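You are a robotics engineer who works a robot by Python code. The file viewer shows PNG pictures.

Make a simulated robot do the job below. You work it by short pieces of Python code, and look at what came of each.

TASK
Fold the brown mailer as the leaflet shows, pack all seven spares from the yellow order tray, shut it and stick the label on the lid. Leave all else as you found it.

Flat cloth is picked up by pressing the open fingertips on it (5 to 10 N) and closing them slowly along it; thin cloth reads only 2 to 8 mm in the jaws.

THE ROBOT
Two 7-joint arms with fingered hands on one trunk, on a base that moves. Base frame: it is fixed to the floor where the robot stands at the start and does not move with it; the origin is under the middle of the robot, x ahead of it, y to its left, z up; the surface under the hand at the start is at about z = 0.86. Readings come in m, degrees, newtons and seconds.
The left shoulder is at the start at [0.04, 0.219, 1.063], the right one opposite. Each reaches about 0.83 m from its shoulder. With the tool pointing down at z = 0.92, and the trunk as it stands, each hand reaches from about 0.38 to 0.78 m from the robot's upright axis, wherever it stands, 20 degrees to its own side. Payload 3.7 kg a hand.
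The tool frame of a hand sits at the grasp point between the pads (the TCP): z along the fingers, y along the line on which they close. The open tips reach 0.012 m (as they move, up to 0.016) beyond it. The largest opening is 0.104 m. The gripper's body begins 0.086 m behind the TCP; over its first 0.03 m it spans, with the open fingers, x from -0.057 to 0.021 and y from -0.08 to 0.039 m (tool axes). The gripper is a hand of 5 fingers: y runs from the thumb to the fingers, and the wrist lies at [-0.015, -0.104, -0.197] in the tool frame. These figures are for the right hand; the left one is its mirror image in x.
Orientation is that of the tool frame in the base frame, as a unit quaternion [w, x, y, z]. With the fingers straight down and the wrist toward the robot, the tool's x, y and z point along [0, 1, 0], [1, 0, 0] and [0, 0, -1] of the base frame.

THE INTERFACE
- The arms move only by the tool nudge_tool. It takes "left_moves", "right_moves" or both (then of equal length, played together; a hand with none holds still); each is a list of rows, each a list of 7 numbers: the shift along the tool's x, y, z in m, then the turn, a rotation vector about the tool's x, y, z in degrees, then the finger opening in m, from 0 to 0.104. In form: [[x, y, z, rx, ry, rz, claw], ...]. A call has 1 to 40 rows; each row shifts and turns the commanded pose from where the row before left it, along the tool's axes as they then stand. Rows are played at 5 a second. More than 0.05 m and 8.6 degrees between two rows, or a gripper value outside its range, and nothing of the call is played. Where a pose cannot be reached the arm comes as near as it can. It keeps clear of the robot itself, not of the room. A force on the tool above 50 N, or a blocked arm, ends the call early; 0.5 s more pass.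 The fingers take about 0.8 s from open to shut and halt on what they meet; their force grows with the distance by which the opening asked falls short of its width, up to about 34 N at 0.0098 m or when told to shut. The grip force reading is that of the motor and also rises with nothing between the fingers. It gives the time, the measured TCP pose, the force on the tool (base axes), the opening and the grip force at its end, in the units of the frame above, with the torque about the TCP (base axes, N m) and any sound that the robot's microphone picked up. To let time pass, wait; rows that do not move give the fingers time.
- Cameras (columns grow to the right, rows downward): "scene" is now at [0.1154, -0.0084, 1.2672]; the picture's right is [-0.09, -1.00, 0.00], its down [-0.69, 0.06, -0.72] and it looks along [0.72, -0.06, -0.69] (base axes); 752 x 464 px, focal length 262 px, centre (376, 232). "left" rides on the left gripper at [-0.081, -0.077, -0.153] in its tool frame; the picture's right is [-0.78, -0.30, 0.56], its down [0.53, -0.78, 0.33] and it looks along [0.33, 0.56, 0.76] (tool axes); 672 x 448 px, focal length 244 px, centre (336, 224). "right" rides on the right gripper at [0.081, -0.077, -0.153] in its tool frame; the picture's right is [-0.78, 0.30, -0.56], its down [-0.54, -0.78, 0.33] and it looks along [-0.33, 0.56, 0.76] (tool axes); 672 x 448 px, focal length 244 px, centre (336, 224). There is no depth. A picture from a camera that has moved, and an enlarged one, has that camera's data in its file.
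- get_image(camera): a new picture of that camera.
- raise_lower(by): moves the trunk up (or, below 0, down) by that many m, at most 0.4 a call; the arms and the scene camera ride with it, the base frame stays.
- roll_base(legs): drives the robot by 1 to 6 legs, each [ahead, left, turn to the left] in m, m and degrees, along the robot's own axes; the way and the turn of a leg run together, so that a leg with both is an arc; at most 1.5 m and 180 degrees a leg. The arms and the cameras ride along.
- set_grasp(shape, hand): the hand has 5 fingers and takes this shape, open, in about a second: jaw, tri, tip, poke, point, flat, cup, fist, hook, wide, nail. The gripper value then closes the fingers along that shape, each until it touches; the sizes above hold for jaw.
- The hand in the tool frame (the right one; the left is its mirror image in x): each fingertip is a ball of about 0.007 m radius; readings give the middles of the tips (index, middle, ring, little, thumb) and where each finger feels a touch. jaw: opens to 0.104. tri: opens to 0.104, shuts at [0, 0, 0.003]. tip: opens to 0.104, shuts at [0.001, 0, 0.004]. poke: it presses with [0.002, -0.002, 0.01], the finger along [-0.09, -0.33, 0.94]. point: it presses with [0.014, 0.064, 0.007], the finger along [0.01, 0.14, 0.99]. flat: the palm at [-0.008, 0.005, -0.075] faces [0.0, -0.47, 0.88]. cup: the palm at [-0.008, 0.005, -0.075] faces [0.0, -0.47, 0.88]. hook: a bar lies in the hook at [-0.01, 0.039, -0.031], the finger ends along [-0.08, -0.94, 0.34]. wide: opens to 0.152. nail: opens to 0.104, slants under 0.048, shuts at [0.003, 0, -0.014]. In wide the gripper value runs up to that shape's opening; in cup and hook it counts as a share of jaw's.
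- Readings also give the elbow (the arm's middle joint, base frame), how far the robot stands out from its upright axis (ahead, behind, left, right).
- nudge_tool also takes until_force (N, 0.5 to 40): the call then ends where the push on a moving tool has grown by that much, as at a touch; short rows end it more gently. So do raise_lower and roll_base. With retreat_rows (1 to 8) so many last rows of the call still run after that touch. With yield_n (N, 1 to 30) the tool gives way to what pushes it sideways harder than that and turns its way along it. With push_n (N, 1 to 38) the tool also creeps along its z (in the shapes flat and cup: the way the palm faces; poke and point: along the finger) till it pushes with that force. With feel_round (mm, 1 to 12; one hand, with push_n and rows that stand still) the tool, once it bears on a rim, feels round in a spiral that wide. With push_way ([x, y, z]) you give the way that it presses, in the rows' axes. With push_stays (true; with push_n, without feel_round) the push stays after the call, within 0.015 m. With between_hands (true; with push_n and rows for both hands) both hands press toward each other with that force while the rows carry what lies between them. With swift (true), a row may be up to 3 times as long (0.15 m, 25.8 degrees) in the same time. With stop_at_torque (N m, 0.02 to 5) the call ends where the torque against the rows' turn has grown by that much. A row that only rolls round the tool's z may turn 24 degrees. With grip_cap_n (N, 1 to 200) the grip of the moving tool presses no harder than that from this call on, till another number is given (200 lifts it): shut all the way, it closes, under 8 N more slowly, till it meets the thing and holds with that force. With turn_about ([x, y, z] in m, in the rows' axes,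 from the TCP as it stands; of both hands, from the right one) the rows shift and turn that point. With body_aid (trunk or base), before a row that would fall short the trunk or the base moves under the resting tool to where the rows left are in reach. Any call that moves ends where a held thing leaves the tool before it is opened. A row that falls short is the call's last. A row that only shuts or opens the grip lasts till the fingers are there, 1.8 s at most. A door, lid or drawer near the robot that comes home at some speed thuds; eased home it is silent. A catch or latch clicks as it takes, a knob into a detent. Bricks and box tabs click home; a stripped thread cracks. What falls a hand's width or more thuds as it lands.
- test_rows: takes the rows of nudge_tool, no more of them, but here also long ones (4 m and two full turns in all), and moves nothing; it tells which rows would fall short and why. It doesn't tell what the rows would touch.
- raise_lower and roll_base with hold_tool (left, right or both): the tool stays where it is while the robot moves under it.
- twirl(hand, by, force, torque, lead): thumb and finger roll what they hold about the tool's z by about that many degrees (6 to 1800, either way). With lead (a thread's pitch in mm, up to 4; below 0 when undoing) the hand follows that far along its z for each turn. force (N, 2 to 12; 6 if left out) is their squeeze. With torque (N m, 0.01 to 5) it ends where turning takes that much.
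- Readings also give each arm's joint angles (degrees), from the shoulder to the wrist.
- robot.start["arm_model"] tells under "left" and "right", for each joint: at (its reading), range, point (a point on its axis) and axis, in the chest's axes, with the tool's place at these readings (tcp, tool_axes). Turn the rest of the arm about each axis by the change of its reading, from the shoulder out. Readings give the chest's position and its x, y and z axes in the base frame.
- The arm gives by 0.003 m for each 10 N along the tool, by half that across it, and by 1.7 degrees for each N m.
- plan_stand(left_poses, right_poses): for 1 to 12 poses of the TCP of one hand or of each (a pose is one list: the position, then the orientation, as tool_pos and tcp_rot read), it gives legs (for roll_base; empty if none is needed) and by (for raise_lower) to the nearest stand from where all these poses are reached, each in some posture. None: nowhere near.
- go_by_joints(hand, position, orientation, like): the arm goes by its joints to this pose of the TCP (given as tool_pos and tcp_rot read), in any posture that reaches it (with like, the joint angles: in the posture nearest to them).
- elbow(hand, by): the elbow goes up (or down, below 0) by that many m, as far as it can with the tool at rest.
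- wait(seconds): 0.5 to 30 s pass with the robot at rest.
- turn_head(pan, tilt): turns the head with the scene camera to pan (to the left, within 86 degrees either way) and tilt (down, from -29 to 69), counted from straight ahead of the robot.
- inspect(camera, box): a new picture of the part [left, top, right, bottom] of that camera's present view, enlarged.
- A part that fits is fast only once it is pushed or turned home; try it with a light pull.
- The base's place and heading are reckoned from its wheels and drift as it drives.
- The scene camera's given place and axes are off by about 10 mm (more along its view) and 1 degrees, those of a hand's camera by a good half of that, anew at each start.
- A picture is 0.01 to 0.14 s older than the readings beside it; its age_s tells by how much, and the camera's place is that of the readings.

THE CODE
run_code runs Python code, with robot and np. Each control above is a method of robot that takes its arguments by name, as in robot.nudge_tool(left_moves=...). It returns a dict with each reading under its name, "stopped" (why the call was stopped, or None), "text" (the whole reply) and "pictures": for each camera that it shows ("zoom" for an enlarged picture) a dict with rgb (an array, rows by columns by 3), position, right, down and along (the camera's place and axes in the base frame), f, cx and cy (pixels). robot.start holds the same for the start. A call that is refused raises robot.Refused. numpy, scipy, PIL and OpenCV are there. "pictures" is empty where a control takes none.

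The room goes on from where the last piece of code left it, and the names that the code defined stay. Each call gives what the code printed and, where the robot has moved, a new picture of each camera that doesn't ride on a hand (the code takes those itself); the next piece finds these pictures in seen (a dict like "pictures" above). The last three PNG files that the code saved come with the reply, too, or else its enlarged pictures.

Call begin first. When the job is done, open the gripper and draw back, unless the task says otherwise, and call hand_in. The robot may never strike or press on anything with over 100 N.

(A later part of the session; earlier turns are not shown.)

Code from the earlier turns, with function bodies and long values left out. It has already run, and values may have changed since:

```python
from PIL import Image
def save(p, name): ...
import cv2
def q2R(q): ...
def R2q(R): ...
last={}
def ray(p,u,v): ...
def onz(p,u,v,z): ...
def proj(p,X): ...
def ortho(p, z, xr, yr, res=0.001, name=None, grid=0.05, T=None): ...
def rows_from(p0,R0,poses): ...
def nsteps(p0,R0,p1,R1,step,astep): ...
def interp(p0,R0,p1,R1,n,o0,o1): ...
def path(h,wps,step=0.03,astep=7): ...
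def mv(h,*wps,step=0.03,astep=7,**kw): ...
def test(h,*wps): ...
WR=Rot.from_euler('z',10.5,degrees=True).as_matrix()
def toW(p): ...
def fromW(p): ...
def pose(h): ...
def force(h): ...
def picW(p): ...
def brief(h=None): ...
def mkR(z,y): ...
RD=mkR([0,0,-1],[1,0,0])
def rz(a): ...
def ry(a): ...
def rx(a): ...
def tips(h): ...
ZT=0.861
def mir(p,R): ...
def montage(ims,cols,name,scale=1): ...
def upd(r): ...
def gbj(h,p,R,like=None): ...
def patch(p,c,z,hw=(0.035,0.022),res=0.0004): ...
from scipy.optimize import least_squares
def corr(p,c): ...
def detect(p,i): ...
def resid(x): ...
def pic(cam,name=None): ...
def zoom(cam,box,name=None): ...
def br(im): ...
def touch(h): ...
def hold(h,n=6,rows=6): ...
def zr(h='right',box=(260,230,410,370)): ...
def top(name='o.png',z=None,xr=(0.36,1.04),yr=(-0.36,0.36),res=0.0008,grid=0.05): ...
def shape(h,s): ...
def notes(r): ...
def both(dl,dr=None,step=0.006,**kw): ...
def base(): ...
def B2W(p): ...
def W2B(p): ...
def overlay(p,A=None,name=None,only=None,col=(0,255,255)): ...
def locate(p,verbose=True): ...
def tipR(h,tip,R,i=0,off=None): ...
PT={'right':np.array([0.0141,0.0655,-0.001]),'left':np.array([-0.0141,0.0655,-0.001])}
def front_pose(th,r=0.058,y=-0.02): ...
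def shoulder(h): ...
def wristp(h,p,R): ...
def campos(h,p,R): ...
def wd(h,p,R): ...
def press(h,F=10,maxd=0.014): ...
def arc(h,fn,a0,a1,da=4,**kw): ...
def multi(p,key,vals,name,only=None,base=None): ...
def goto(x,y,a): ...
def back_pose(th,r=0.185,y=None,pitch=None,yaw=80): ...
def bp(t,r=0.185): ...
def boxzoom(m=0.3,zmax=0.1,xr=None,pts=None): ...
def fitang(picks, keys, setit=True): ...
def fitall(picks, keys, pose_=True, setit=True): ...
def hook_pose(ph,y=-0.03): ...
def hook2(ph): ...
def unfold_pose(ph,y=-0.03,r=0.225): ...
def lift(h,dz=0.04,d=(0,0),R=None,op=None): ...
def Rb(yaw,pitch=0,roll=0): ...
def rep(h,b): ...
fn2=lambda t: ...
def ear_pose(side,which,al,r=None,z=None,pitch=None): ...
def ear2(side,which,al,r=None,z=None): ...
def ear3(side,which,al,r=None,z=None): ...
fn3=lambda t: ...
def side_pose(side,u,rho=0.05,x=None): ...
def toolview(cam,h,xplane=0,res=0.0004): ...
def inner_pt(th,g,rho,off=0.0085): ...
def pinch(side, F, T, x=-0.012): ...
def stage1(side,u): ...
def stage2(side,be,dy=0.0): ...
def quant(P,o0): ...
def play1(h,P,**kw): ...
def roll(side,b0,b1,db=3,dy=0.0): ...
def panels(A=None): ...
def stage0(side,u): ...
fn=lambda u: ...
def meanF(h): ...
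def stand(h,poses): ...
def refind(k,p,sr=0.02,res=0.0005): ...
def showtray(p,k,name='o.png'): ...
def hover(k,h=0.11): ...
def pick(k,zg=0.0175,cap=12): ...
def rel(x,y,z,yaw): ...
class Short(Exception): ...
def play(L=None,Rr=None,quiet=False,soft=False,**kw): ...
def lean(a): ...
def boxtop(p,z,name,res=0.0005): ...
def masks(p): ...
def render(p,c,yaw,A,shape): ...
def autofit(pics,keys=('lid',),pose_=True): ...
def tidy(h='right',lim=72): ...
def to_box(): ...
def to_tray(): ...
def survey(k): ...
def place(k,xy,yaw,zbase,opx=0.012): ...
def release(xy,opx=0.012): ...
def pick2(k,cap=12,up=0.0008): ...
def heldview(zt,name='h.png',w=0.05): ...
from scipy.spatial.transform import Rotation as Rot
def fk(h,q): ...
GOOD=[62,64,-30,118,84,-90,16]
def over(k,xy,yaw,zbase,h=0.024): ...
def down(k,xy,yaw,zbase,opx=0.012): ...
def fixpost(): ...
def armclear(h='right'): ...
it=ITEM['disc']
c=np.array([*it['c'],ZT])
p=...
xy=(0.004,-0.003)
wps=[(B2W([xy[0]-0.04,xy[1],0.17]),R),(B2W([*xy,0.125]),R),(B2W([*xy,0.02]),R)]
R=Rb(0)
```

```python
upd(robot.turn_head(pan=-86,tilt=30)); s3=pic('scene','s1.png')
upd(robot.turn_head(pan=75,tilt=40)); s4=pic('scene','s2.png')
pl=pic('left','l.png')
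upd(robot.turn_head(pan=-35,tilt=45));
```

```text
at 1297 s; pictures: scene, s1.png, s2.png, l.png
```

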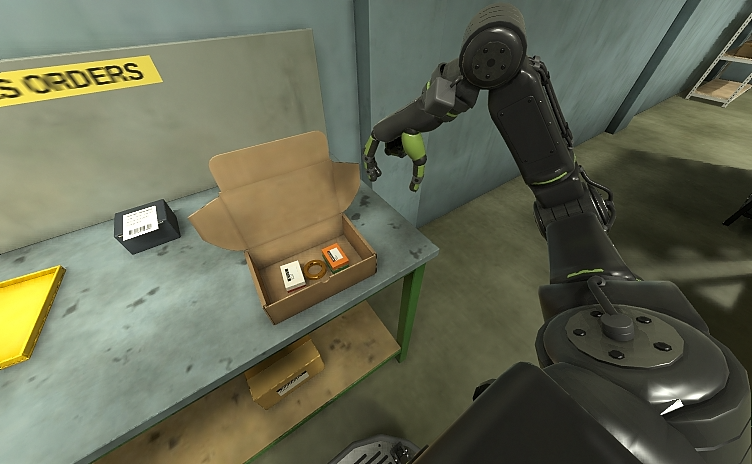

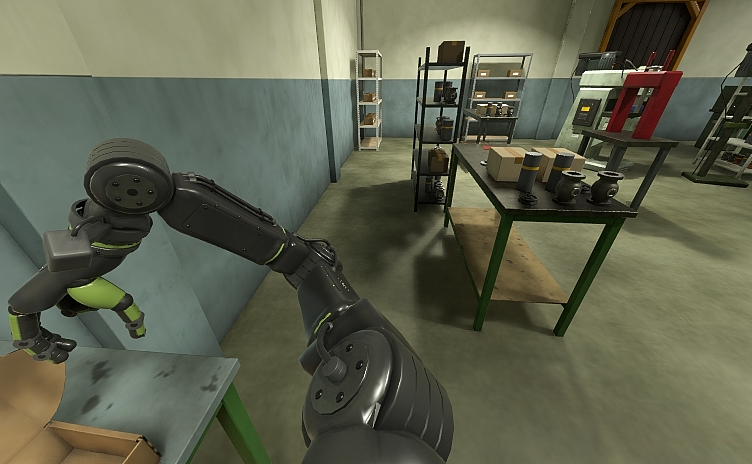

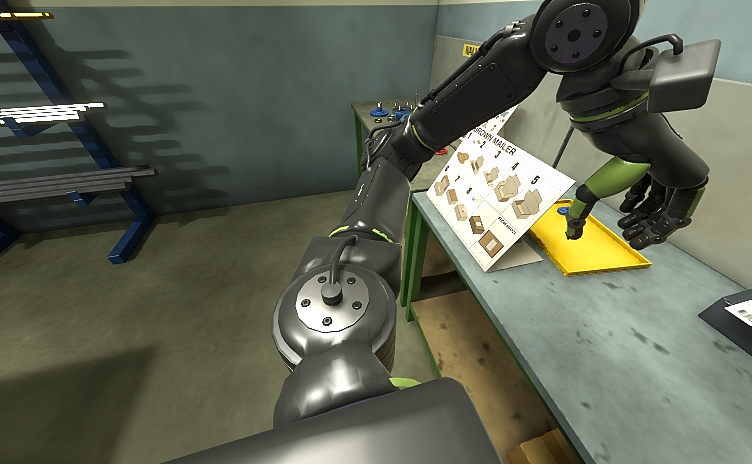

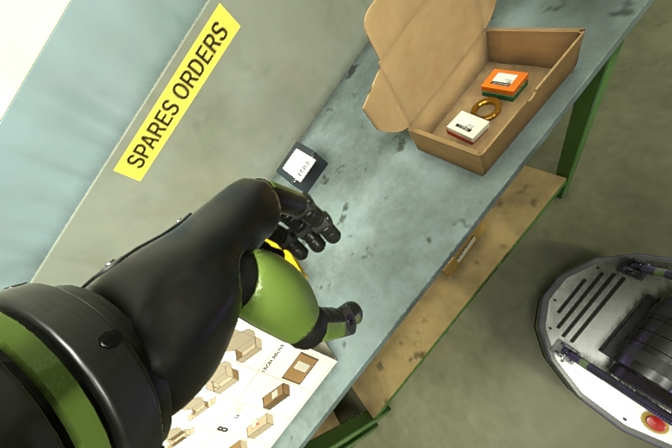

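```python
print(base(), last['stands out'], last['trunk travel left (down, up)'])
w1=rel(0.30,-0.50,1.08,-20); w2=rel(0.10,-0.62,1.0,-75)
print(wd('right',*w1),wd('right',*w2)); test('right',w1,w2)
mv('right',w1,step=0.04); upd(robot.wait(seconds=0.5)); r1=pic('right','r1.png')
mv('right',w2,step=0.04); upd(robot.wait(seconds=0.5)); r2=pic('right','r2.png')
```

```text
[ 0.0043  0.1346 -0.2   ] [0.472, 0.316, 0.581, 0.572] [-0.437, 0.034]
0.31168222152989694 0.3020062027388906
every row is in reach
right fingertips at the last pose, as now bent (base frame): [[0.236, -0.63, 0.998], [0.219, -0.638, 0.998], [0.186, -0.605, 1.058], [0.176, -0.609, 1.063], [0.196, -0.566, 0.999]]
right p [ 0.2997 -0.3672  1.082 ] z [-0.01  0.   -1.  ] y [ 0.94 -0.35 -0.01] F [ 0.4 -0.2  0.2] op 0.0606 gf 0.0 J [ -21   61   63  126   67 -105   23]
right p [ 0.106  -0.4845  0.9979] z [-0.  0. -1.] y [ 0.26 -0.97 -0.  ] F [-0.3  0.1 -0.6] op 0.0606 gf 0.0 J [ -46   32   86  129   42 -101   39]
at 1303 s; pictures: scene, r1.png, r2.png
```

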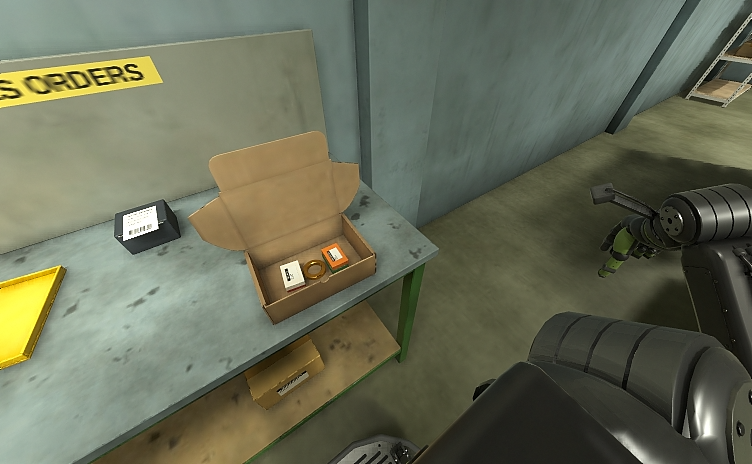

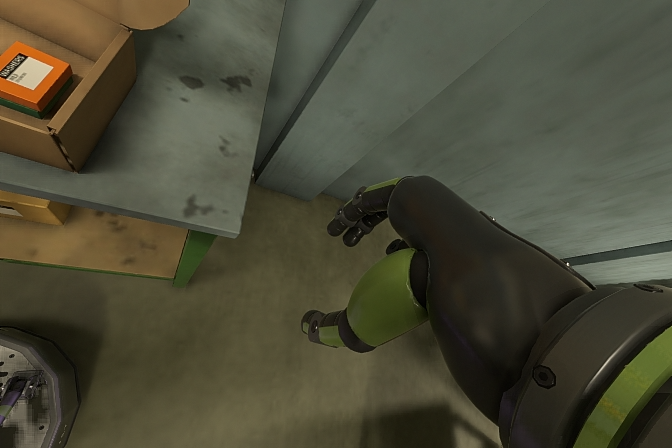

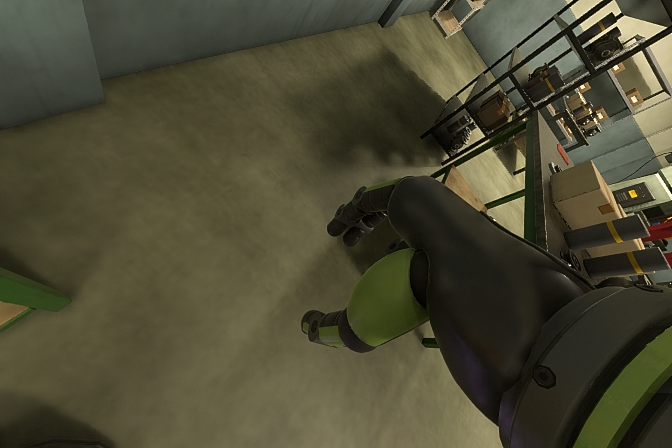

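```python
g=onz(r1,255,176,0.01); print(g)
w3=rel(0.38,-0.58,1.02,10); mv('right',w1,w3,step=0.04); upd(robot.wait(seconds=0.5)); r3=pic('right','r1.png')
uv=proj(r3,g); print(uv); z=zoom('right',[uv[0]-56,uv[1]-37,uv[0]+56,uv[1]+37],'z.png')
```

```text
[ 1.0526 -0.5232  0.01  ]
right p [ 0.3819 -0.4472  1.0221] z [ 0. -0. -1.] y [0.99 0.17 0.  ] F [-1.  -0.2 -1. ] op 0.0606 gf 0.1 J [-36  74  55  90  91 -73 -23]
[295.9127 219.4216]
at 1307 s; pictures: scene, r1.png, z.png
```

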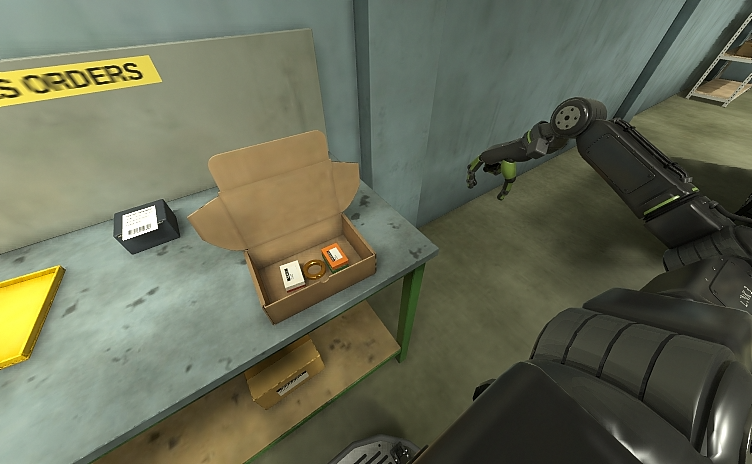

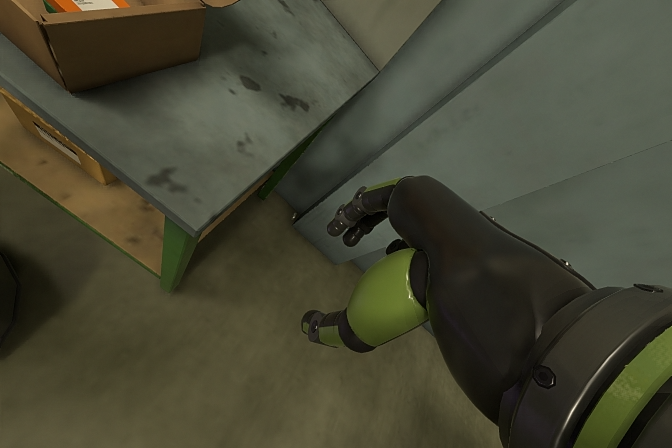

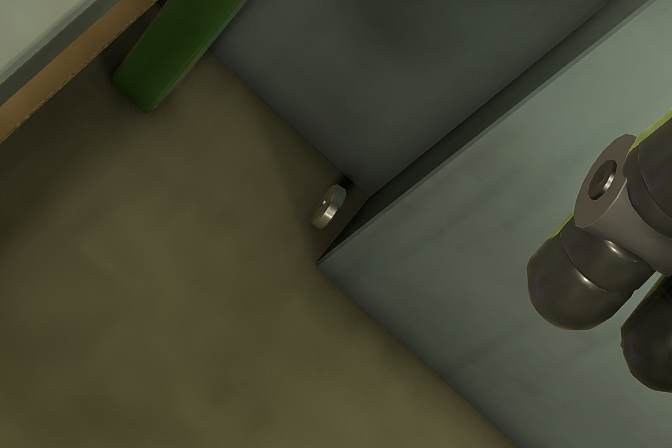

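```python
for n,uv in dict(legL=(113,80),legF=(150,112),wall1=(211,52),corner=(369,196),pil=(318,264),pil2=(530,446),disc=(327,222)).items(): print(n,onz(z,*uv,0.0))
print('disc c',onz(z,329,206,0.021))
print(last['chest position'],last['chest axes'],shoulder('right'),shoulder('left'))
for R,nm in((RD,'down'),(rx(0)@ry(-25)@RD,'p-25'),(ry(25)@RD,'p+25')):
    for h in('left','right'):
        r=robot.plan_stand(**{h+'_poses':[[*map(float,fromW(np.array([1.05,-0.52,0.03]))),*R2q(WR@R)]]}); print(nm,h,r['text'])
```

```text
legL [ 1.0145 -0.2836  0.    ]
legF [ 1.0148 -0.3257  0.    ]
wall1 [ 1.1083 -0.3268  0.    ]
corner [ 1.1065 -0.5268  0.    ]
pil [ 1.0109 -0.529   0.    ]
pil2 [ 1.0138 -0.8008  0.    ]
disc [ 1.0522 -0.511   0.    ]
disc c [ 1.0533 -0.5009  0.021 ]
[0.0027, -0.0139, 1.2001] [[0.9833, 0.1819, -0.0008], [-0.1819, 0.9833, 0.0009], [0.0009, -0.0008, 1.0]] [ 0.0392 -0.0892  1.1999] [0.0394 0.3488 1.2003]
down left legs: None
by: None
down right legs: None
by: None
p-25 left legs: None
by: None
p-25 right legs: None
by: None
p+25 left legs: None
by: None
p+25 right legs: [[0.675, -0.75, 0.0], [0.0, 0.0, 90.0]]
by: -0.4
at 1307 s; pictures: scene
```

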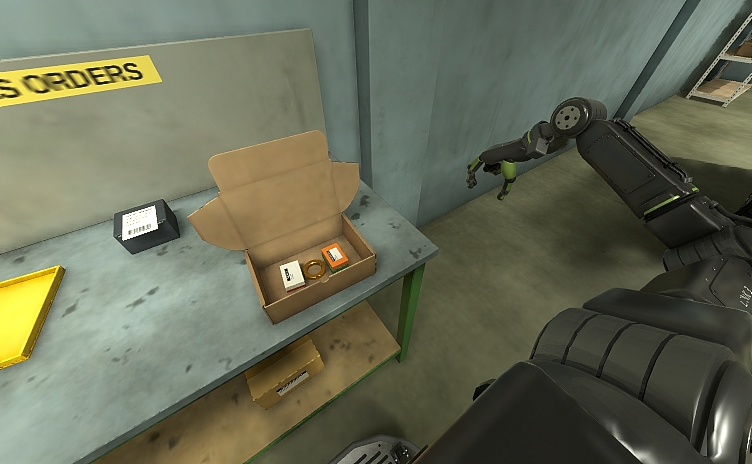

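```python
DISC=np.array([1.053,-0.501,0.021])
goto(-0.03,-0.70,0); gbj('right',*rel(0.40,-0.28,1.15,20),like=GOOD)
goto(0.30,-0.80,0); goto(0.30,-0.80,-20); print(last['stands out'])
upd(robot.turn_head(pan=35,tilt=50)); ps=pic('scene','s.png'); uv=proj(ps,DISC); print(uv)
zs=zoom('scene',[uv[0]-62,uv[1]-40,uv[0]+62,uv[1]+37],'z.png'); pl=pic('left','l.png')
```

```text
base [-0.0269 -0.7281  0.    ] None
right p [ 0.3727 -1.0079  1.1489] z [ 0.  0. -1.] y [0.94 0.34 0.  ] F [ 0.1 -0.2  0. ] op 0.0606 gf 0.1 J [ 76  74 -41 124  89 -89  28]
base [ 0.3006 -0.7942  0.    ] None
base [  0.297   -0.8002 -19.8   ] None
[0.469, 0.317, 0.582, 0.595]
[360.6696 292.7654]
at 1324 s; pictures: scene, s.png, z.png, l.png
```

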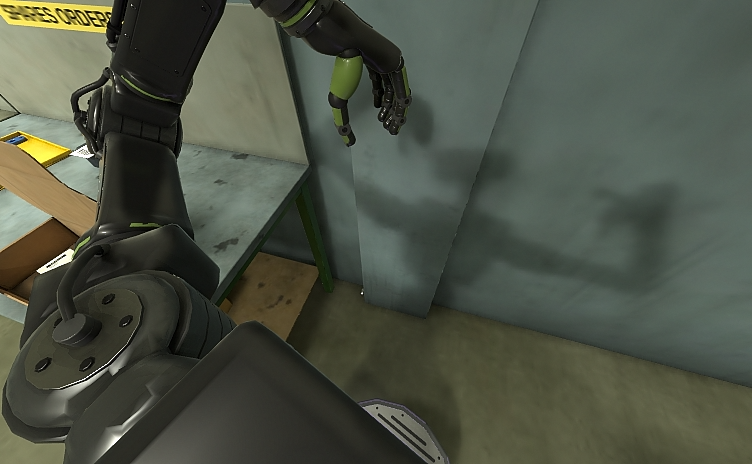

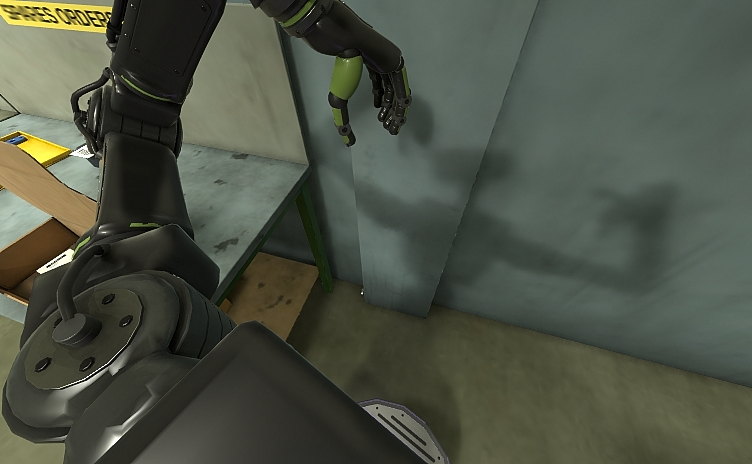

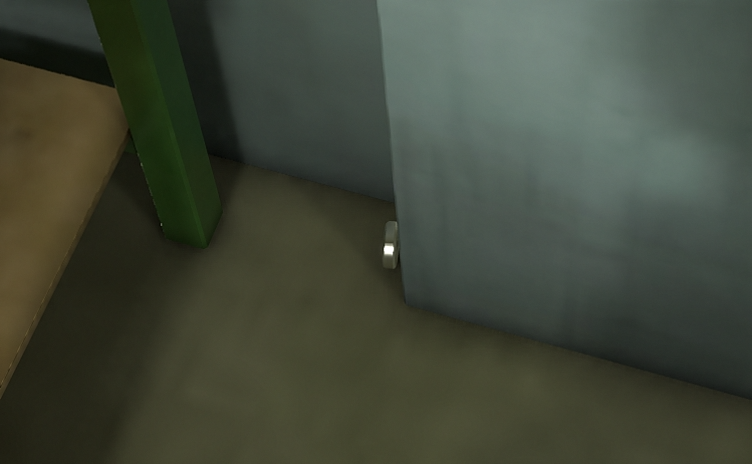

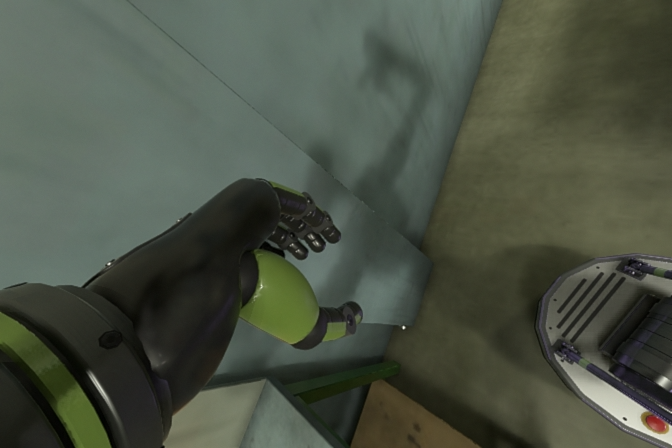

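```python
for n,uv in dict(legF=(205,248),legL=(165,238),legB=(222,213),pil=(406,303),pilr=(750,399),wall=(300,179),disc=(390,268)).items(): print(n,onz(zs,*uv,0.0))
print('disc',onz(zs,390,245,0.021),'pil right end',onz(ps,427,318,0),'bench corner',onz(ps,309,166,ZT),onz(ps,222,290,ZT))
b=base()
for zz in(0.1,0.2,0.3): print(zz,[np.round(rz(-b[2])@(onz(pl,u,v,zz)-[b[0],b[1],0]),2)[:2].tolist() for u,v in((535,318),(570,270),(630,253),(550,372),(620,440))])
goto(0.22,-1.0,-40); brief('left'); print(toW(last['left_elbow']))
```

```text
legF [ 1.0161 -0.3332  0.    ]
legL [ 1.0158 -0.2914 -0.    ]
legB [ 1.0558 -0.3354  0.    ]
pil [ 1.0126 -0.5384  0.    ]
pilr [ 1.0054 -0.8671  0.    ]
wall [ 1.1117 -0.3972  0.    ]
disc [ 1.043  -0.5131 -0.    ]
disc [ 1.0561 -0.51    0.021 ] pil right end [ 1.0137 -0.8929  0.    ] bench corner [ 1.0632 -0.3576  0.861 ] [ 0.5787 -0.3649  0.861 ]
0.1 [[0.23, 0.12], [0.24, -0.11], [0.15, -0.26], [0.11, 0.25], [-0.1, 0.29]]
0.2 [[0.23, 0.12], [0.24, -0.08], [0.16, -0.22], [0.12, 0.25], [-0.07, 0.28]]
0.3 [[0.24, 0.13], [0.24, -0.06], [0.16, -0.19], [0.13, 0.24], [-0.04, 0.27]]
base [  0.2212  -1.0023 -39.5   ] None
left p [ 0.6572 -1.0383  1.2174] z [ 0. -0. -1.] y [ 0.42 -0.91  0.  ] F [-0.7 -0.2  0.5] op 0.0497 gf 0.1 J [  92   67  -41  123   99 -100   33]
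[ 0.6808 -0.7245  1.2209]
at 1327 s; pictures: scene
```

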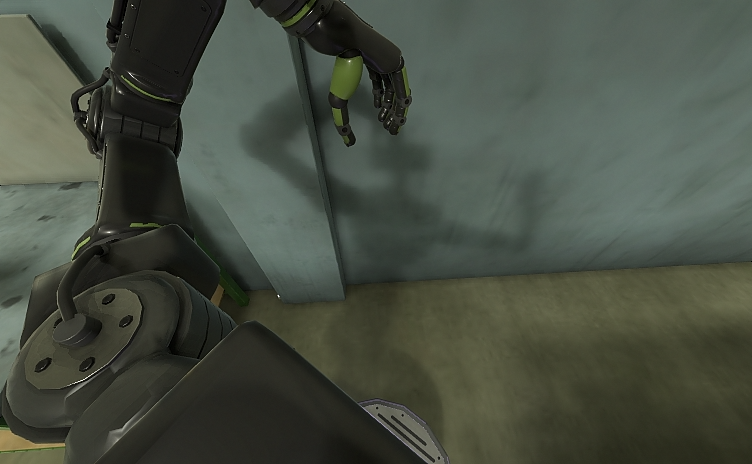

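```python
def ik(h,pc,Rc,q0,edir=None):
    rg=np.array(robot.start['arm_model'][h]['range'])
    def res(q):
        p,R,pts=fk(h,q); r=[*(p-pc)*100,*(Rot.from_matrix(Rc.T@R).as_rotvec()*30)]
        if edir is not None:
            s,e,w=pts[1],pts[3],pts[5]; ax=(w-s)/np.linalg.norm(w-s); o=(e-s)-((e-s)@ax)*ax; t=edir-(edir@ax)*ax
            r+=list((o/np.linalg.norm(o)-t/np.linalg.norm(t))*0.5)
        return r
    s=least_squares(res,np.clip(q0,rg[:,0]+2,rg[:,1]-2),bounds=(rg[:,0]+1,rg[:,1]-1)); return s.x,np.linalg.norm(s.fun[:6])
print(robot.start['arm_model']['left']['range'],PT)
ST=(0.58,-0.72,-45); ZS=0.77
def toC(p,R,st=ST,zs=ZS): return rz(-st[2])@(np.array(p)-[st[0],st[1],zs]),rz(-st[2])@R
def fromC(p,st=ST,zs=ZS): return rz(st[2])@p+[st[0],st[1],zs]
rng=np.random.default_rng(0)
for tip,yaw in(((1.055,-0.515,0.035),0),((1.055,-0.515,0.035),-20),((0.93,-0.47,0.012),0)):
    R=rz(yaw)@RD; p=np.array(tip)-R@PT['left']; pc,Rc=toC(p,R); sols=[]
    for ed in(180,140,90):
        for t in range(12):
            q,e=ik('left',pc,Rc,rng.uniform([-40,0,-100,30,-120,-90,-120],[40,50,100,80,120,90,120]),np.array([np.cos(np.radians(ed)),np.sin(np.radians(ed)),0]))
            if e<0.2 and all(np.abs(q-s).max()>8 for s in sols): sols.append(q); print(yaw,ed,np.round(q),'elbow',fromC(fk('left',q)[2][3]),'wrist',fromC(fk('left',q)[2][5]))
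```

```text
[[-66.0, 170.0], [-23.0, 147.0], [-147.0, 147.0], [2.0, 144.0], [-164.0, 164.0], [-115.0, 115.0], [-172.0, 172.0]] {'right': array([ 0.0141,  0.0655, -0.001 ]), 'left': array([-0.0141,  0.0655, -0.001 ])}
0 180 [-25.  15.   7.  53. 108.  11. -62.] elbow [ 0.7429 -0.4518  0.4858] wrist [ 0.8851 -0.4858  0.2312]
0 180 [-25.  15.   7.  53. -72. -11. 118.] elbow [ 0.7429 -0.4518  0.4858] wrist [ 0.8851 -0.4859  0.2312]
0 180 [  20.   36. -137.   53.  -15.  -52. -171.] elbow [ 0.9409 -0.5251  0.5167] wrist [ 0.8851 -0.4857  0.2312]
0 140 [-22.  31. -29.  53. -59. -27. 141.] elbow [ 0.8114 -0.4201  0.5076] wrist [ 0.8851 -0.4859  0.2312]
0 140 [-22.  31. -29.  53. 121.  27. -39.] elbow [ 0.8114 -0.4201  0.5077] wrist [ 0.8851 -0.4858  0.2312]
0 90 [  1.  42. -90.  53. -35. -45. 168.] elbow [ 0.9061 -0.4553  0.5224] wrist [ 0.8851 -0.4859  0.2312]
0 90 [  23.    3.  146.   53.   29.  -48. -125.] elbow [ 0.8587 -0.6494  0.4735] wrist [ 0.8851 -0.4858  0.2312]
0 90 [  1.  42. -90.  53. 145.  45. -12.] elbow [ 0.9061 -0.4553  0.5224] wrist [ 0.8851 -0.4858  0.2312]
-20 180 [-24.  20.   9.  44. -17.  12.  49.] elbow [ 0.7692 -0.4406  0.491 ] wrist [ 0.9053 -0.4295  0.2312]
-20 180 [ -24.   20.    9.   44.  163.  -12. -131.] elbow [ 0.7691 -0.4407  0.491 ] wrist [ 0.9053 -0.4295  0.2312]
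-20 180 [ -24.   25.   -3.   44. -163.  -12. -154.] elbow [ 0.784  -0.4288  0.4985] wrist [ 0.9053 -0.4295  0.2312]
-20 140 [-21.  33. -28.  44.  67.  19.  -1.] elbow [ 0.8219 -0.4163  0.5124] wrist [ 0.9053 -0.4295  0.2312]
-20 90 [ -2.  43. -90.  44. 115.  39.  -0.] elbow [ 0.8995 -0.4454  0.5243] wrist [ 0.9053 -0.4295  0.2312]
0 180 [-32.   9.   6.  43.  48.  21.  -3.] elbow [ 0.6939 -0.4504  0.494 ] wrist [ 0.7601 -0.4408  0.2082]
0 180 [ -32.   13.   -5.   43. -115.  -25.  171.] elbow [ 0.7079 -0.4387  0.4972] wrist [ 0.7601 -0.4411  0.2084]
0 180 [  -0.   29. -121.   43.  -26.  -59. -171.] elbow [ 0.8497 -0.4867  0.4838] wrist [ 0.7601 -0.4405  0.2081]
0 180 [ -31.    5.   17.   43. -154.  -18. -171.] elbow [ 0.6813 -0.4663  0.4898] wrist [ 0.7601 -0.4408  0.2082]
0 180 [ -28.   -2.   36.   43.  163.  -18. -146.] elbow [ 0.6694 -0.4959  0.4819] wrist [ 0.7602 -0.4408  0.2083]
0 140 [-28.  23. -34.  43.  95.  36. -13.] elbow [ 0.7526 -0.4233  0.5012] wrist [ 0.7601 -0.4408  0.2082]
0 140 [-28.  23. -34.  43. -85. -36. 167.] elbow [ 0.7525 -0.4233  0.5011] wrist [ 0.7601 -0.4409  0.2082]
0 90 [-11.  31. -90.  43. 135.  53.  -1.] elbow [ 0.8279 -0.4504  0.4937] wrist [ 0.7601 -0.4408  0.2082]
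0 90 [   6.   -1.  146.   43.   43.  -54. -132.] elbow [ 0.7794 -0.6011  0.4534] wrist [ 0.7601 -0.4408  0.2082]
0 90 [-21.  29. -61.  43. -64. -45. 171.] elbow [ 0.793  -0.4279  0.4999] wrist [ 0.7602 -0.4413  0.2086]
at 1327 s; pictures: none, as the robot has not moved
```

```python
shape('left','point'); HANG=[-28,33,-29,70,115,27,-39]
R=rz(-8)@RD; p=np.array([1.0,-0.50,0.09])-R@PT['left']; pc,Rc=toC(p,R); print(pc)
q,e=ik('left',pc,Rc,np.array(HANG,float),np.array([np.cos(np.radians(140)),np.sin(np.radians(140)),0])); print(np.round(q),e)
b=base(); zs=shoulder('left')[2]
pw=rz(b[2])@pc+[b[0],b[1],zs]; Rw=rz(b[2])@Rc; print(pw)
try:
    gbj('left',pw,Rw,like=q)
except robot.Refused as ex: print('refused',ex)
print(toW(last['left_elbow']),last['stands out'])
```

```text
left point 0.0 [[-0.0141, 0.064, -0.0014], [0.0094, -0.0081, -0.0526], [0.0253, -0.01, -0.0583], [0.0364, -0.0103, -0.0607], [-0.0185, 0.0322, -0.0258]]
[ 0.0806  0.4244 -0.681 ]
[-40.  36. -22.  74. 117.  29. -45.] 1.0730474757267201e-13
[ 0.5532 -0.7261  0.5185]
left p [ 0.5539 -0.7261  0.5184] z [ 0.  0. -1.] y [ 1.   -0.04  0.  ] F [0.5 0.3 0.6] op 0.0 gf 0.1 J [-40  36 -22  74 116  30 -44]
[ 0.3818 -0.6223  0.989 ] [0.467, 0.318, 0.487, 0.595]
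at 1334 s; pictures: scene
```

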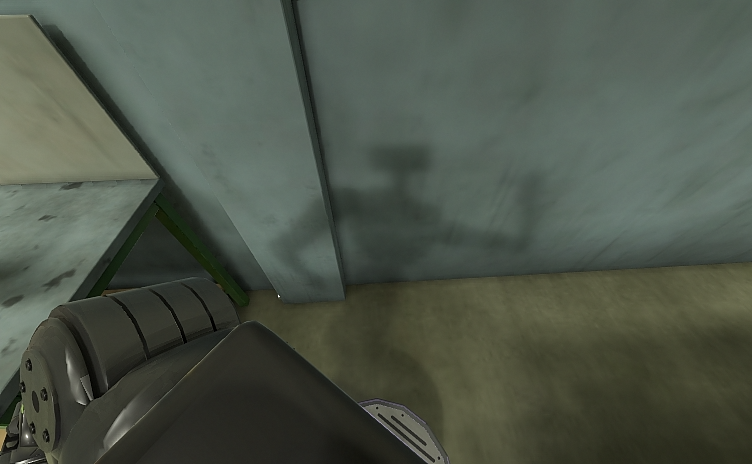

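```python
r=upd(robot.raise_lower(by=-0.3)); notes(r); print(r['stopped'],last['stands out'],last['trunk travel left (down, up)'],shoulder('left')); brief('left')
r=upd(robot.raise_lower(by=-0.125)); notes(r); print(r['stopped'],last['stands out'],last['trunk travel left (down, up)'],shoulder('left')); brief('left'); print(toW(last['left_elbow']),last['chest axes'])
pl=pic('left','l.png'); pr=pic('right','r.png')
```

```text
None [0.467, 0.455, 0.488, 0.595] [-0.137, 0.334] [ 0.3901 -0.8562  0.8994]
left p [ 0.5532 -0.7259  0.219 ] z [ 0.  0. -1.] y [ 1.   -0.04  0.  ] F [-0.3 -0.3 -0.8] op 0.0 gf 0.1 J [-41  36 -21  75 117  30 -45]
None [0.467, 0.478, 0.487, 0.595] [-0.012, 0.459] [ 0.3895 -0.8565  0.7772]
left p [ 0.5546 -0.7268  0.0943] z [ 0.  0. -1.] y [ 1.   -0.04  0.  ] F [-0.5  0.3 -0.4] op 0.0 gf 0.1 J [-40  35 -22  74 116  30 -44]
[ 0.3872 -0.6209  0.5662] [[0.8747, -0.4847, 0.0018], [0.4847, 0.8747, 0.0002], [-0.0017, 0.0007, 1.0]]
at 1340 s; pictures: scene, l.png, r.png
```

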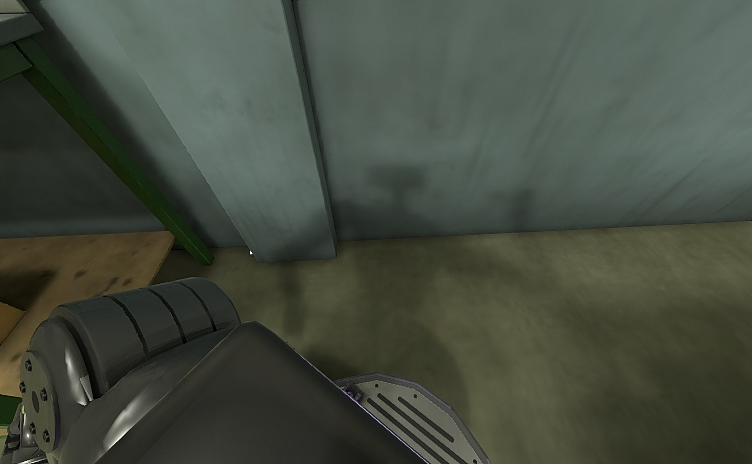

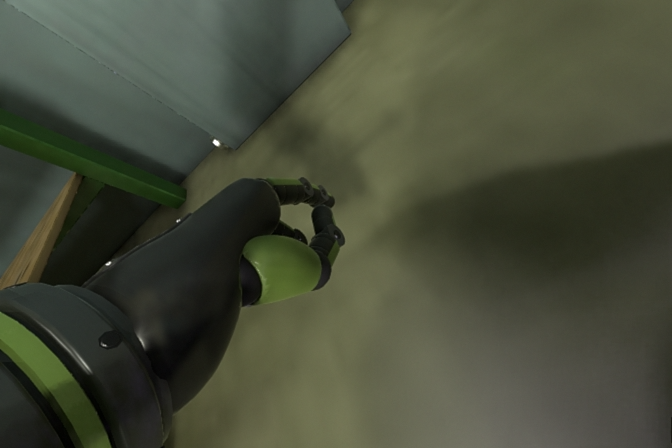

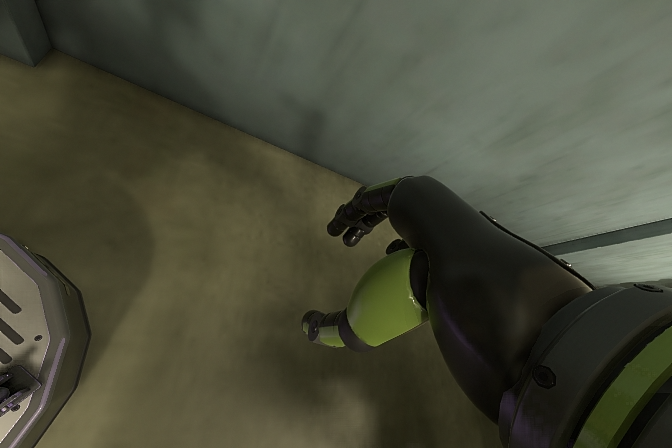

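```python
def slide(dx,dy,**kw):
    b=base(); d=rz(-b[2])@np.array([dx,dy,0]); r=upd(robot.roll_base(legs=[[float(d[0]),float(d[1]),0]],**kw)); notes(r); print('base',base(),r['stopped'])
slide(0.20,0.14); slide(0.08,0.07,until_force=6); print(tips('left')[0],toW(last['left_elbow']))
pl=pic('left','l.png'); uv=proj(pl,np.array([1.056,-0.51,0.02])); print(uv); zl=zoom('left',[uv[0]-75,uv[1]-50,uv[0]+75,uv[1]+50],'z.png')
upd(robot.turn_head(pan=60,tilt=55));
```

```text
base [  0.4185  -0.8655 -39.8   ] None
base [  0.4985  -0.7932 -39.8   ] None
[ 0.8959 -0.5362  0.0939] [ 0.6621 -0.4148  0.5656]
[309.8849 158.7327]
at 1346 s; pictures: scene, l.png, z.png
```

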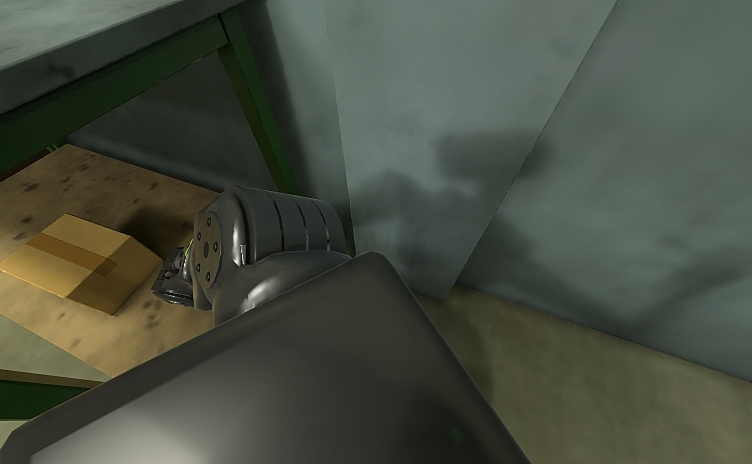

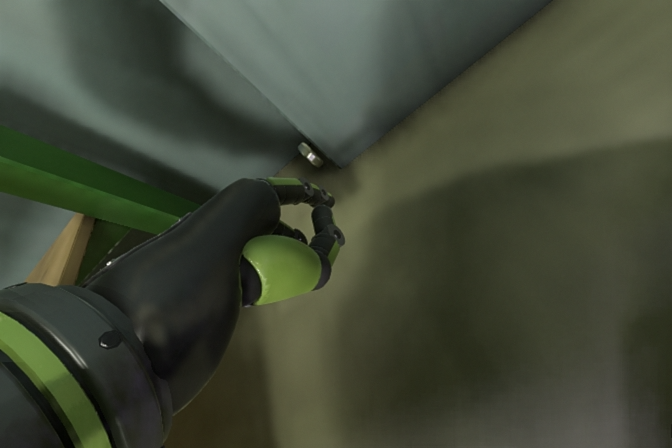

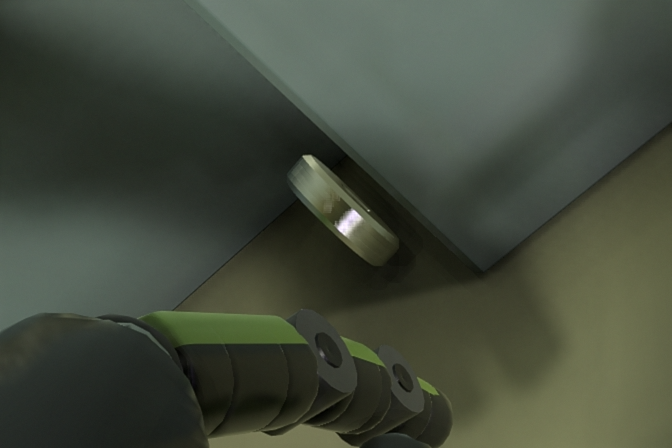

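```python
print('pil',onz(zl,483,272,0),'corner',onz(zl,347,155,0),'wall',onz(zl,177,308,0),'disc',onz(zl,343,210,0.021))
slide(0.05,0.045,until_force=6)
p,R=pose('left'); mv('left',(p+[0.0,0.03,-0.01],R),step=0.01); upd(robot.wait(seconds=0.5)); print(tips('left')[0],toW(last['left_elbow']))
pl=pic('left','l.png'); uv=proj(pl,np.array([1.056,-0.51,0.02])); print(uv); zl2=zoom('left',[uv[0]-75,uv[1]-50,uv[0]+75,uv[1]+50],'z.png')
```

```text
pil [ 1.015  -0.5419 -0.    ] corner [ 1.113  -0.5168  0.    ] wall [ 1.1143 -0.4211  0.    ] disc [ 1.0607 -0.514   0.021 ]
base [  0.5492  -0.7456 -39.9   ] None
left p [ 0.8821 -0.4444  0.0815] z [ 0. -0. -1.] y [ 1.   -0.05  0.  ] F [-0.5 -0.5 -0.8] op 0.0 gf 0.0 J [-39  35 -22  66 104  27 -31]
[ 0.9455 -0.4612  0.0818] [ 0.7175 -0.3727  0.5638]
[356.1923 140.19  ]
at 1350 s; pictures: scene, l.png, z.png
```

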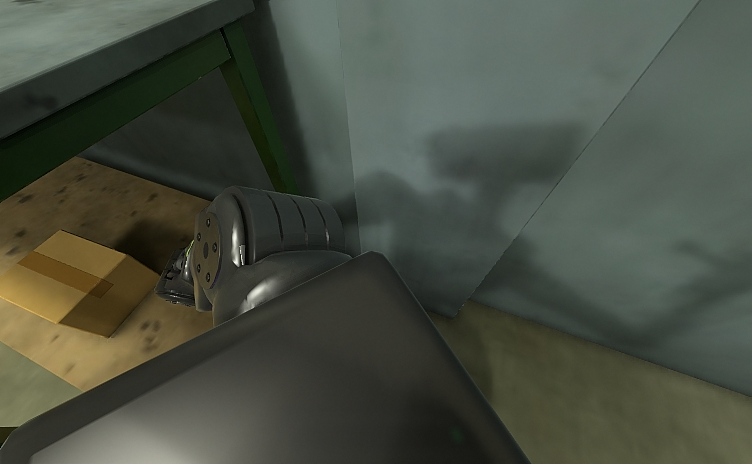

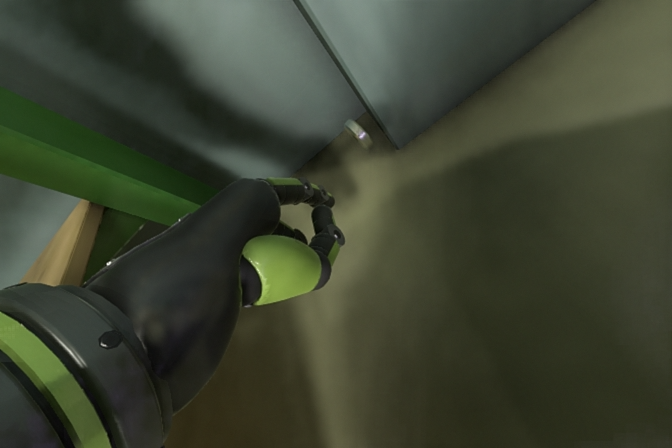

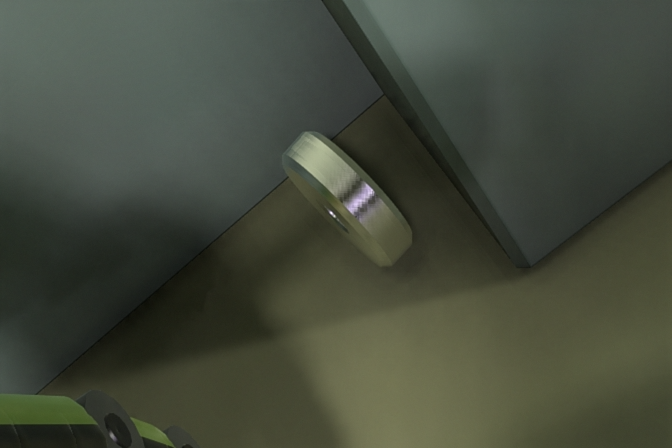

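```python
print('pil',onz(zl2,526,267,0),'corner',onz(zl2,385,95,0),'wall',onz(zl2,40,390,0),'disc',onz(zl2,347,198,0.021))
def drawdisc(p,c,head,name=None,t=0.0105,flat=False):
    im=np.ascontiguousarray(p['rgb']).astype(np.uint8).copy(); a=rz(head)@np.array([1.,0,0]); n=rz(head)@np.array([0,1.,0]); up=np.array([0,0,1.])
    if flat: up,n=n,up
    for s,col in((1,(255,0,255)),(-1,(0,255,255))):
        for th in np.radians(range(0,360,8)):
            q=proj(p,c+s*n*t/2+0.0205*(a*np.cos(th)+up*np.sin(th))); cv2.circle(im,(int(q[0]),int(q[1])),1,col,-1)
    if name: Image.fromarray(im).save(name)
    return im
c=onz(zl2,347,198,0.021)
drawdisc(zl2,c,22,'z.png'); drawdisc(zl,onz(zl,343,210,0.021),22,'z2.png');
```

```text
pil [ 1.0158 -0.5439 -0.    ] corner [ 1.1122 -0.5435 -0.    ] wall [ 1.1165 -0.3864 -0.    ] disc [ 1.0609 -0.5166  0.021 ]
at 1350 s; pictures: z.png, z2.png
```

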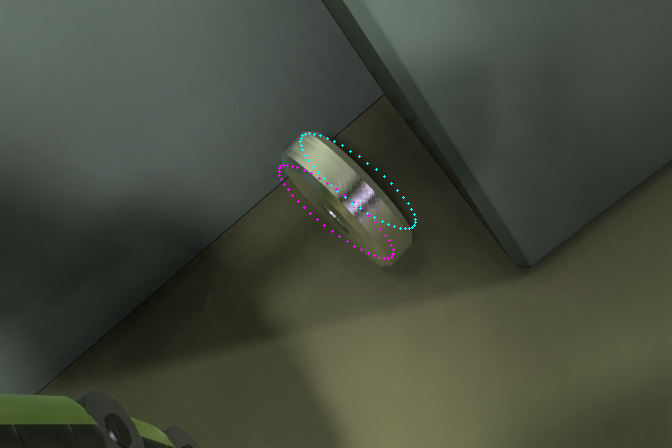

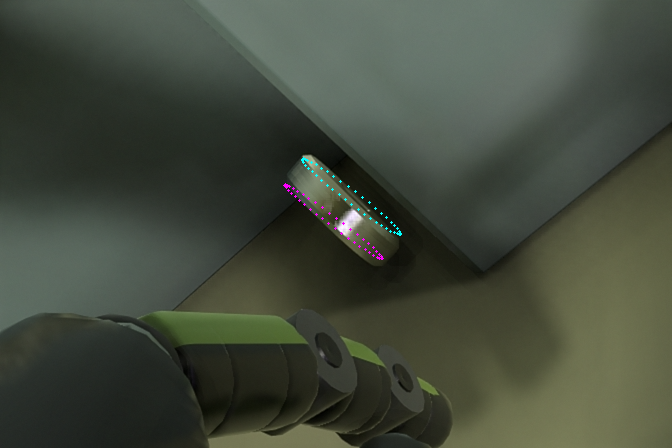

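```python
r=upd(robot.raise_lower(by=-0.008))
slide(0.04,0.01,until_force=6)
RP=rz(-12)@RD
def ftip(t,R=None):
    R=RP if R is None else R; return np.array(t)-R@PT['left'],R
print([round(wd('left',*ftip(t)),3) for t in([1.03,-0.50,0.08],[1.092,-0.51,0.033])])
test('left',ftip([1.03,-0.50,0.08]),ftip([1.092,-0.51,0.07]),ftip([1.092,-0.51,0.033]),ftip([0.99,-0.53,0.033]))
mv('left',ftip([1.02,-0.495,0.08]),step=0.01,until_force=3); upd(robot.wait(seconds=0.5)); print(tips('left')[0],toW(last['left_elbow']))
pl=pic('left','l.png'); uv=proj(pl,c); zl3=zoom('left',[uv[0]-60,uv[1]-40,uv[0]+60,uv[1]+40]); drawdisc(zl3,c,12,'z.png');
```

```text
base [  0.5937  -0.7407 -39.8   ] None
[np.float64(0.53), np.float64(0.587)]
every row is in reach
left fingertips at the last pose, as now bent (base frame): [[1.091, -0.481, 0.032], [1.021, -0.456, 0.089], [1.02, -0.44, 0.094], [1.02, -0.428, 0.099], [1.059, -0.484, 0.059]]
left p [ 0.9584 -0.466   0.0785] z [ 0.  0. -1.] y [ 0.98 -0.21  0.  ] F [-0.5  0.7  0.3] op 0.0 gf 0.0 J [-35  38 -23  67 104  22 -37]
[ 1.0182 -0.4926  0.0786] [ 0.7784 -0.3674  0.5522]
at 1356 s; pictures: scene, l.png, z.png
```

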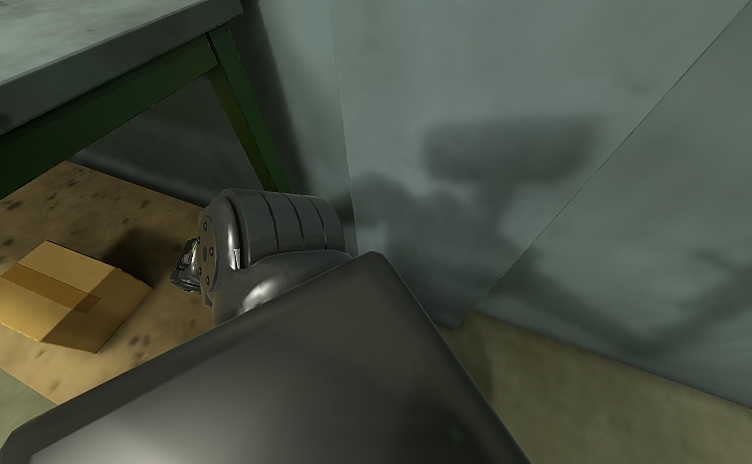

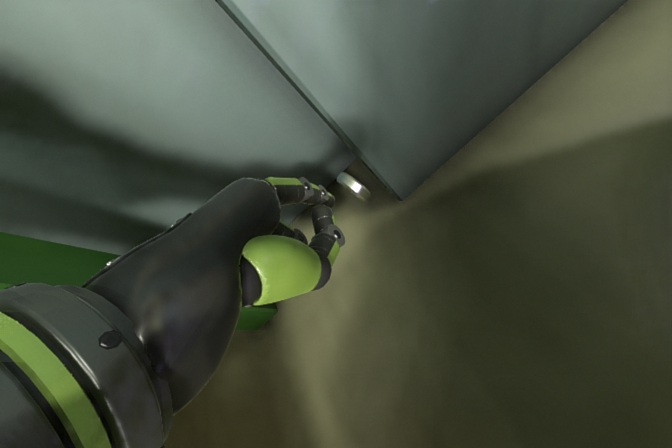

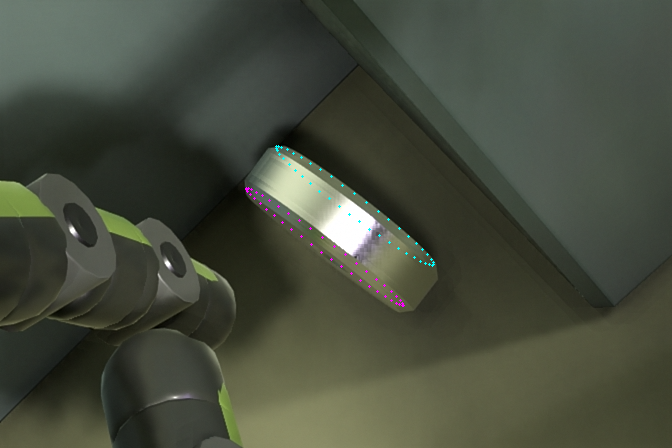

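```python
print('wall',onz(zl3,357,65,0),onz(zl3,0,420,0),'pil',onz(zl3,612,305,0),'disc',onz(zl3,341,228,0.0215))
c=onz(zl3,341,228,0.0215); a=rz(11)@np.array([1.,0,0])
t=c+a*0.0295; t[2]=0.068
mv('left',ftip([1.05,-0.51,0.072]),ftip(t),step=0.008,until_force=2.5); upd(robot.wait(seconds=0.5)); print(tips('left')[0]-t,touch('left'))
err=tips('left')[0]-t; t2=t.copy(); t2[2]=0.034; t2[:2]-=0.5*err[:2]
mv('left',ftip(t2),step=0.005,until_force=1.5); upd(robot.wait(seconds=0.5)); print(tips('left')[0]-c,touch('left'))
pl=pic('left','l.png'); uv=proj(pl,c); zl4=zoom('left',[uv[0]-60,uv[1]-40,uv[0]+60,uv[1]+40]); drawdisc(zl4,c,11,'z.png');
```

```text
wall [ 1.1134 -0.5435  0.    ] [ 1.1161 -0.4154 -0.    ] pil [ 1.0145 -0.5449  0.    ] disc [ 1.0599 -0.5168  0.0215]
left p [ 1.0281 -0.483   0.067 ] z [ 0. -0. -1.] y [ 0.98 -0.21  0.  ] F [-0.7  0.8  0.5] op 0.0 gf 0.0 J [-24  38 -23  58 108  14 -40]
[-0.0008  0.0011 -0.0008] None
left p [ 1.0276 -0.4831  0.0333] z [-0.01  0.   -1.  ] y [ 0.98 -0.21 -0.01] F [ 0.1  0.7 -0.1] op 0.0 gf 0.1 J [-15  35 -33  42  83  16 -12]
[0.0275 0.0067 0.0112] None
at 1362 s; pictures: scene, l.png, z.png
```

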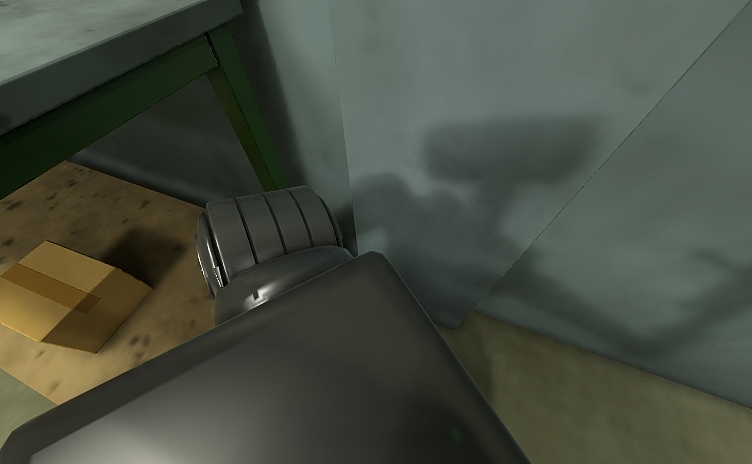

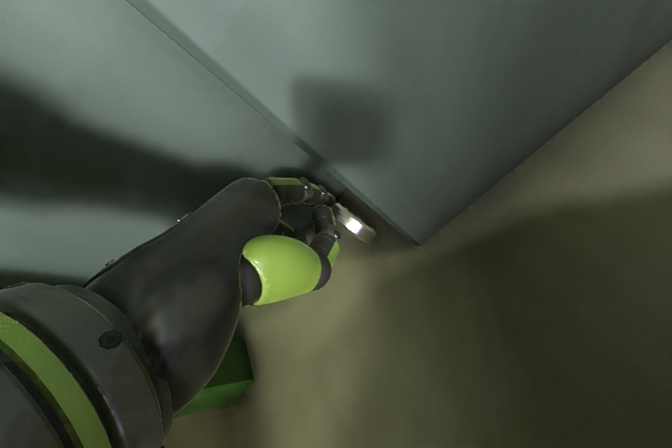

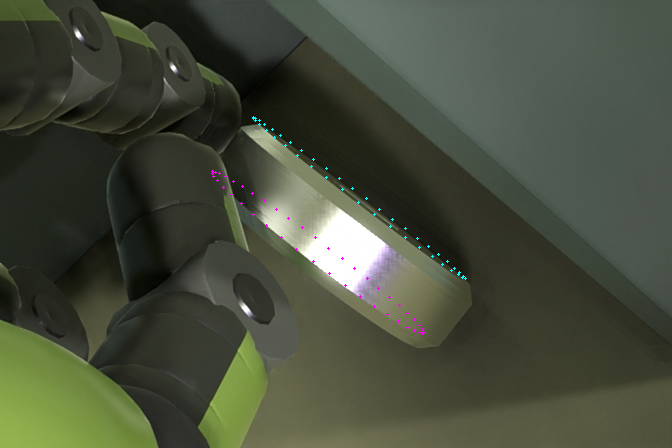

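```python
t0=tips('left')[0]; t0=pose('left')[0]+pose('left')[1]@PT['left']; a=rz(10)@np.array([1.,0,0])
mv('left',ftip(t0-a*0.02+[0,0.0005,0.0]),step=0.0015,until_force=2); upd(robot.wait(seconds=1.0))
pl=pic('left'); uv=proj(pl,c-a*0.03); zl5=zoom('left',[uv[0]-75,uv[1]-50,uv[0]+75,uv[1]+50]); drawdisc(zl5,c-a*0.02,10,'z.png'); print(touch('left'))
```

```text
left p [ 1.0075 -0.4867  0.0329] z [-0.  0. -1.] y [ 0.98 -0.21 -0.  ] F [-0.  -0.7  0.1] op 0.0 gf 0.1 J [-18  33 -30  45  85  17 -17]
None
at 1366 s; pictures: scene, z.png
```

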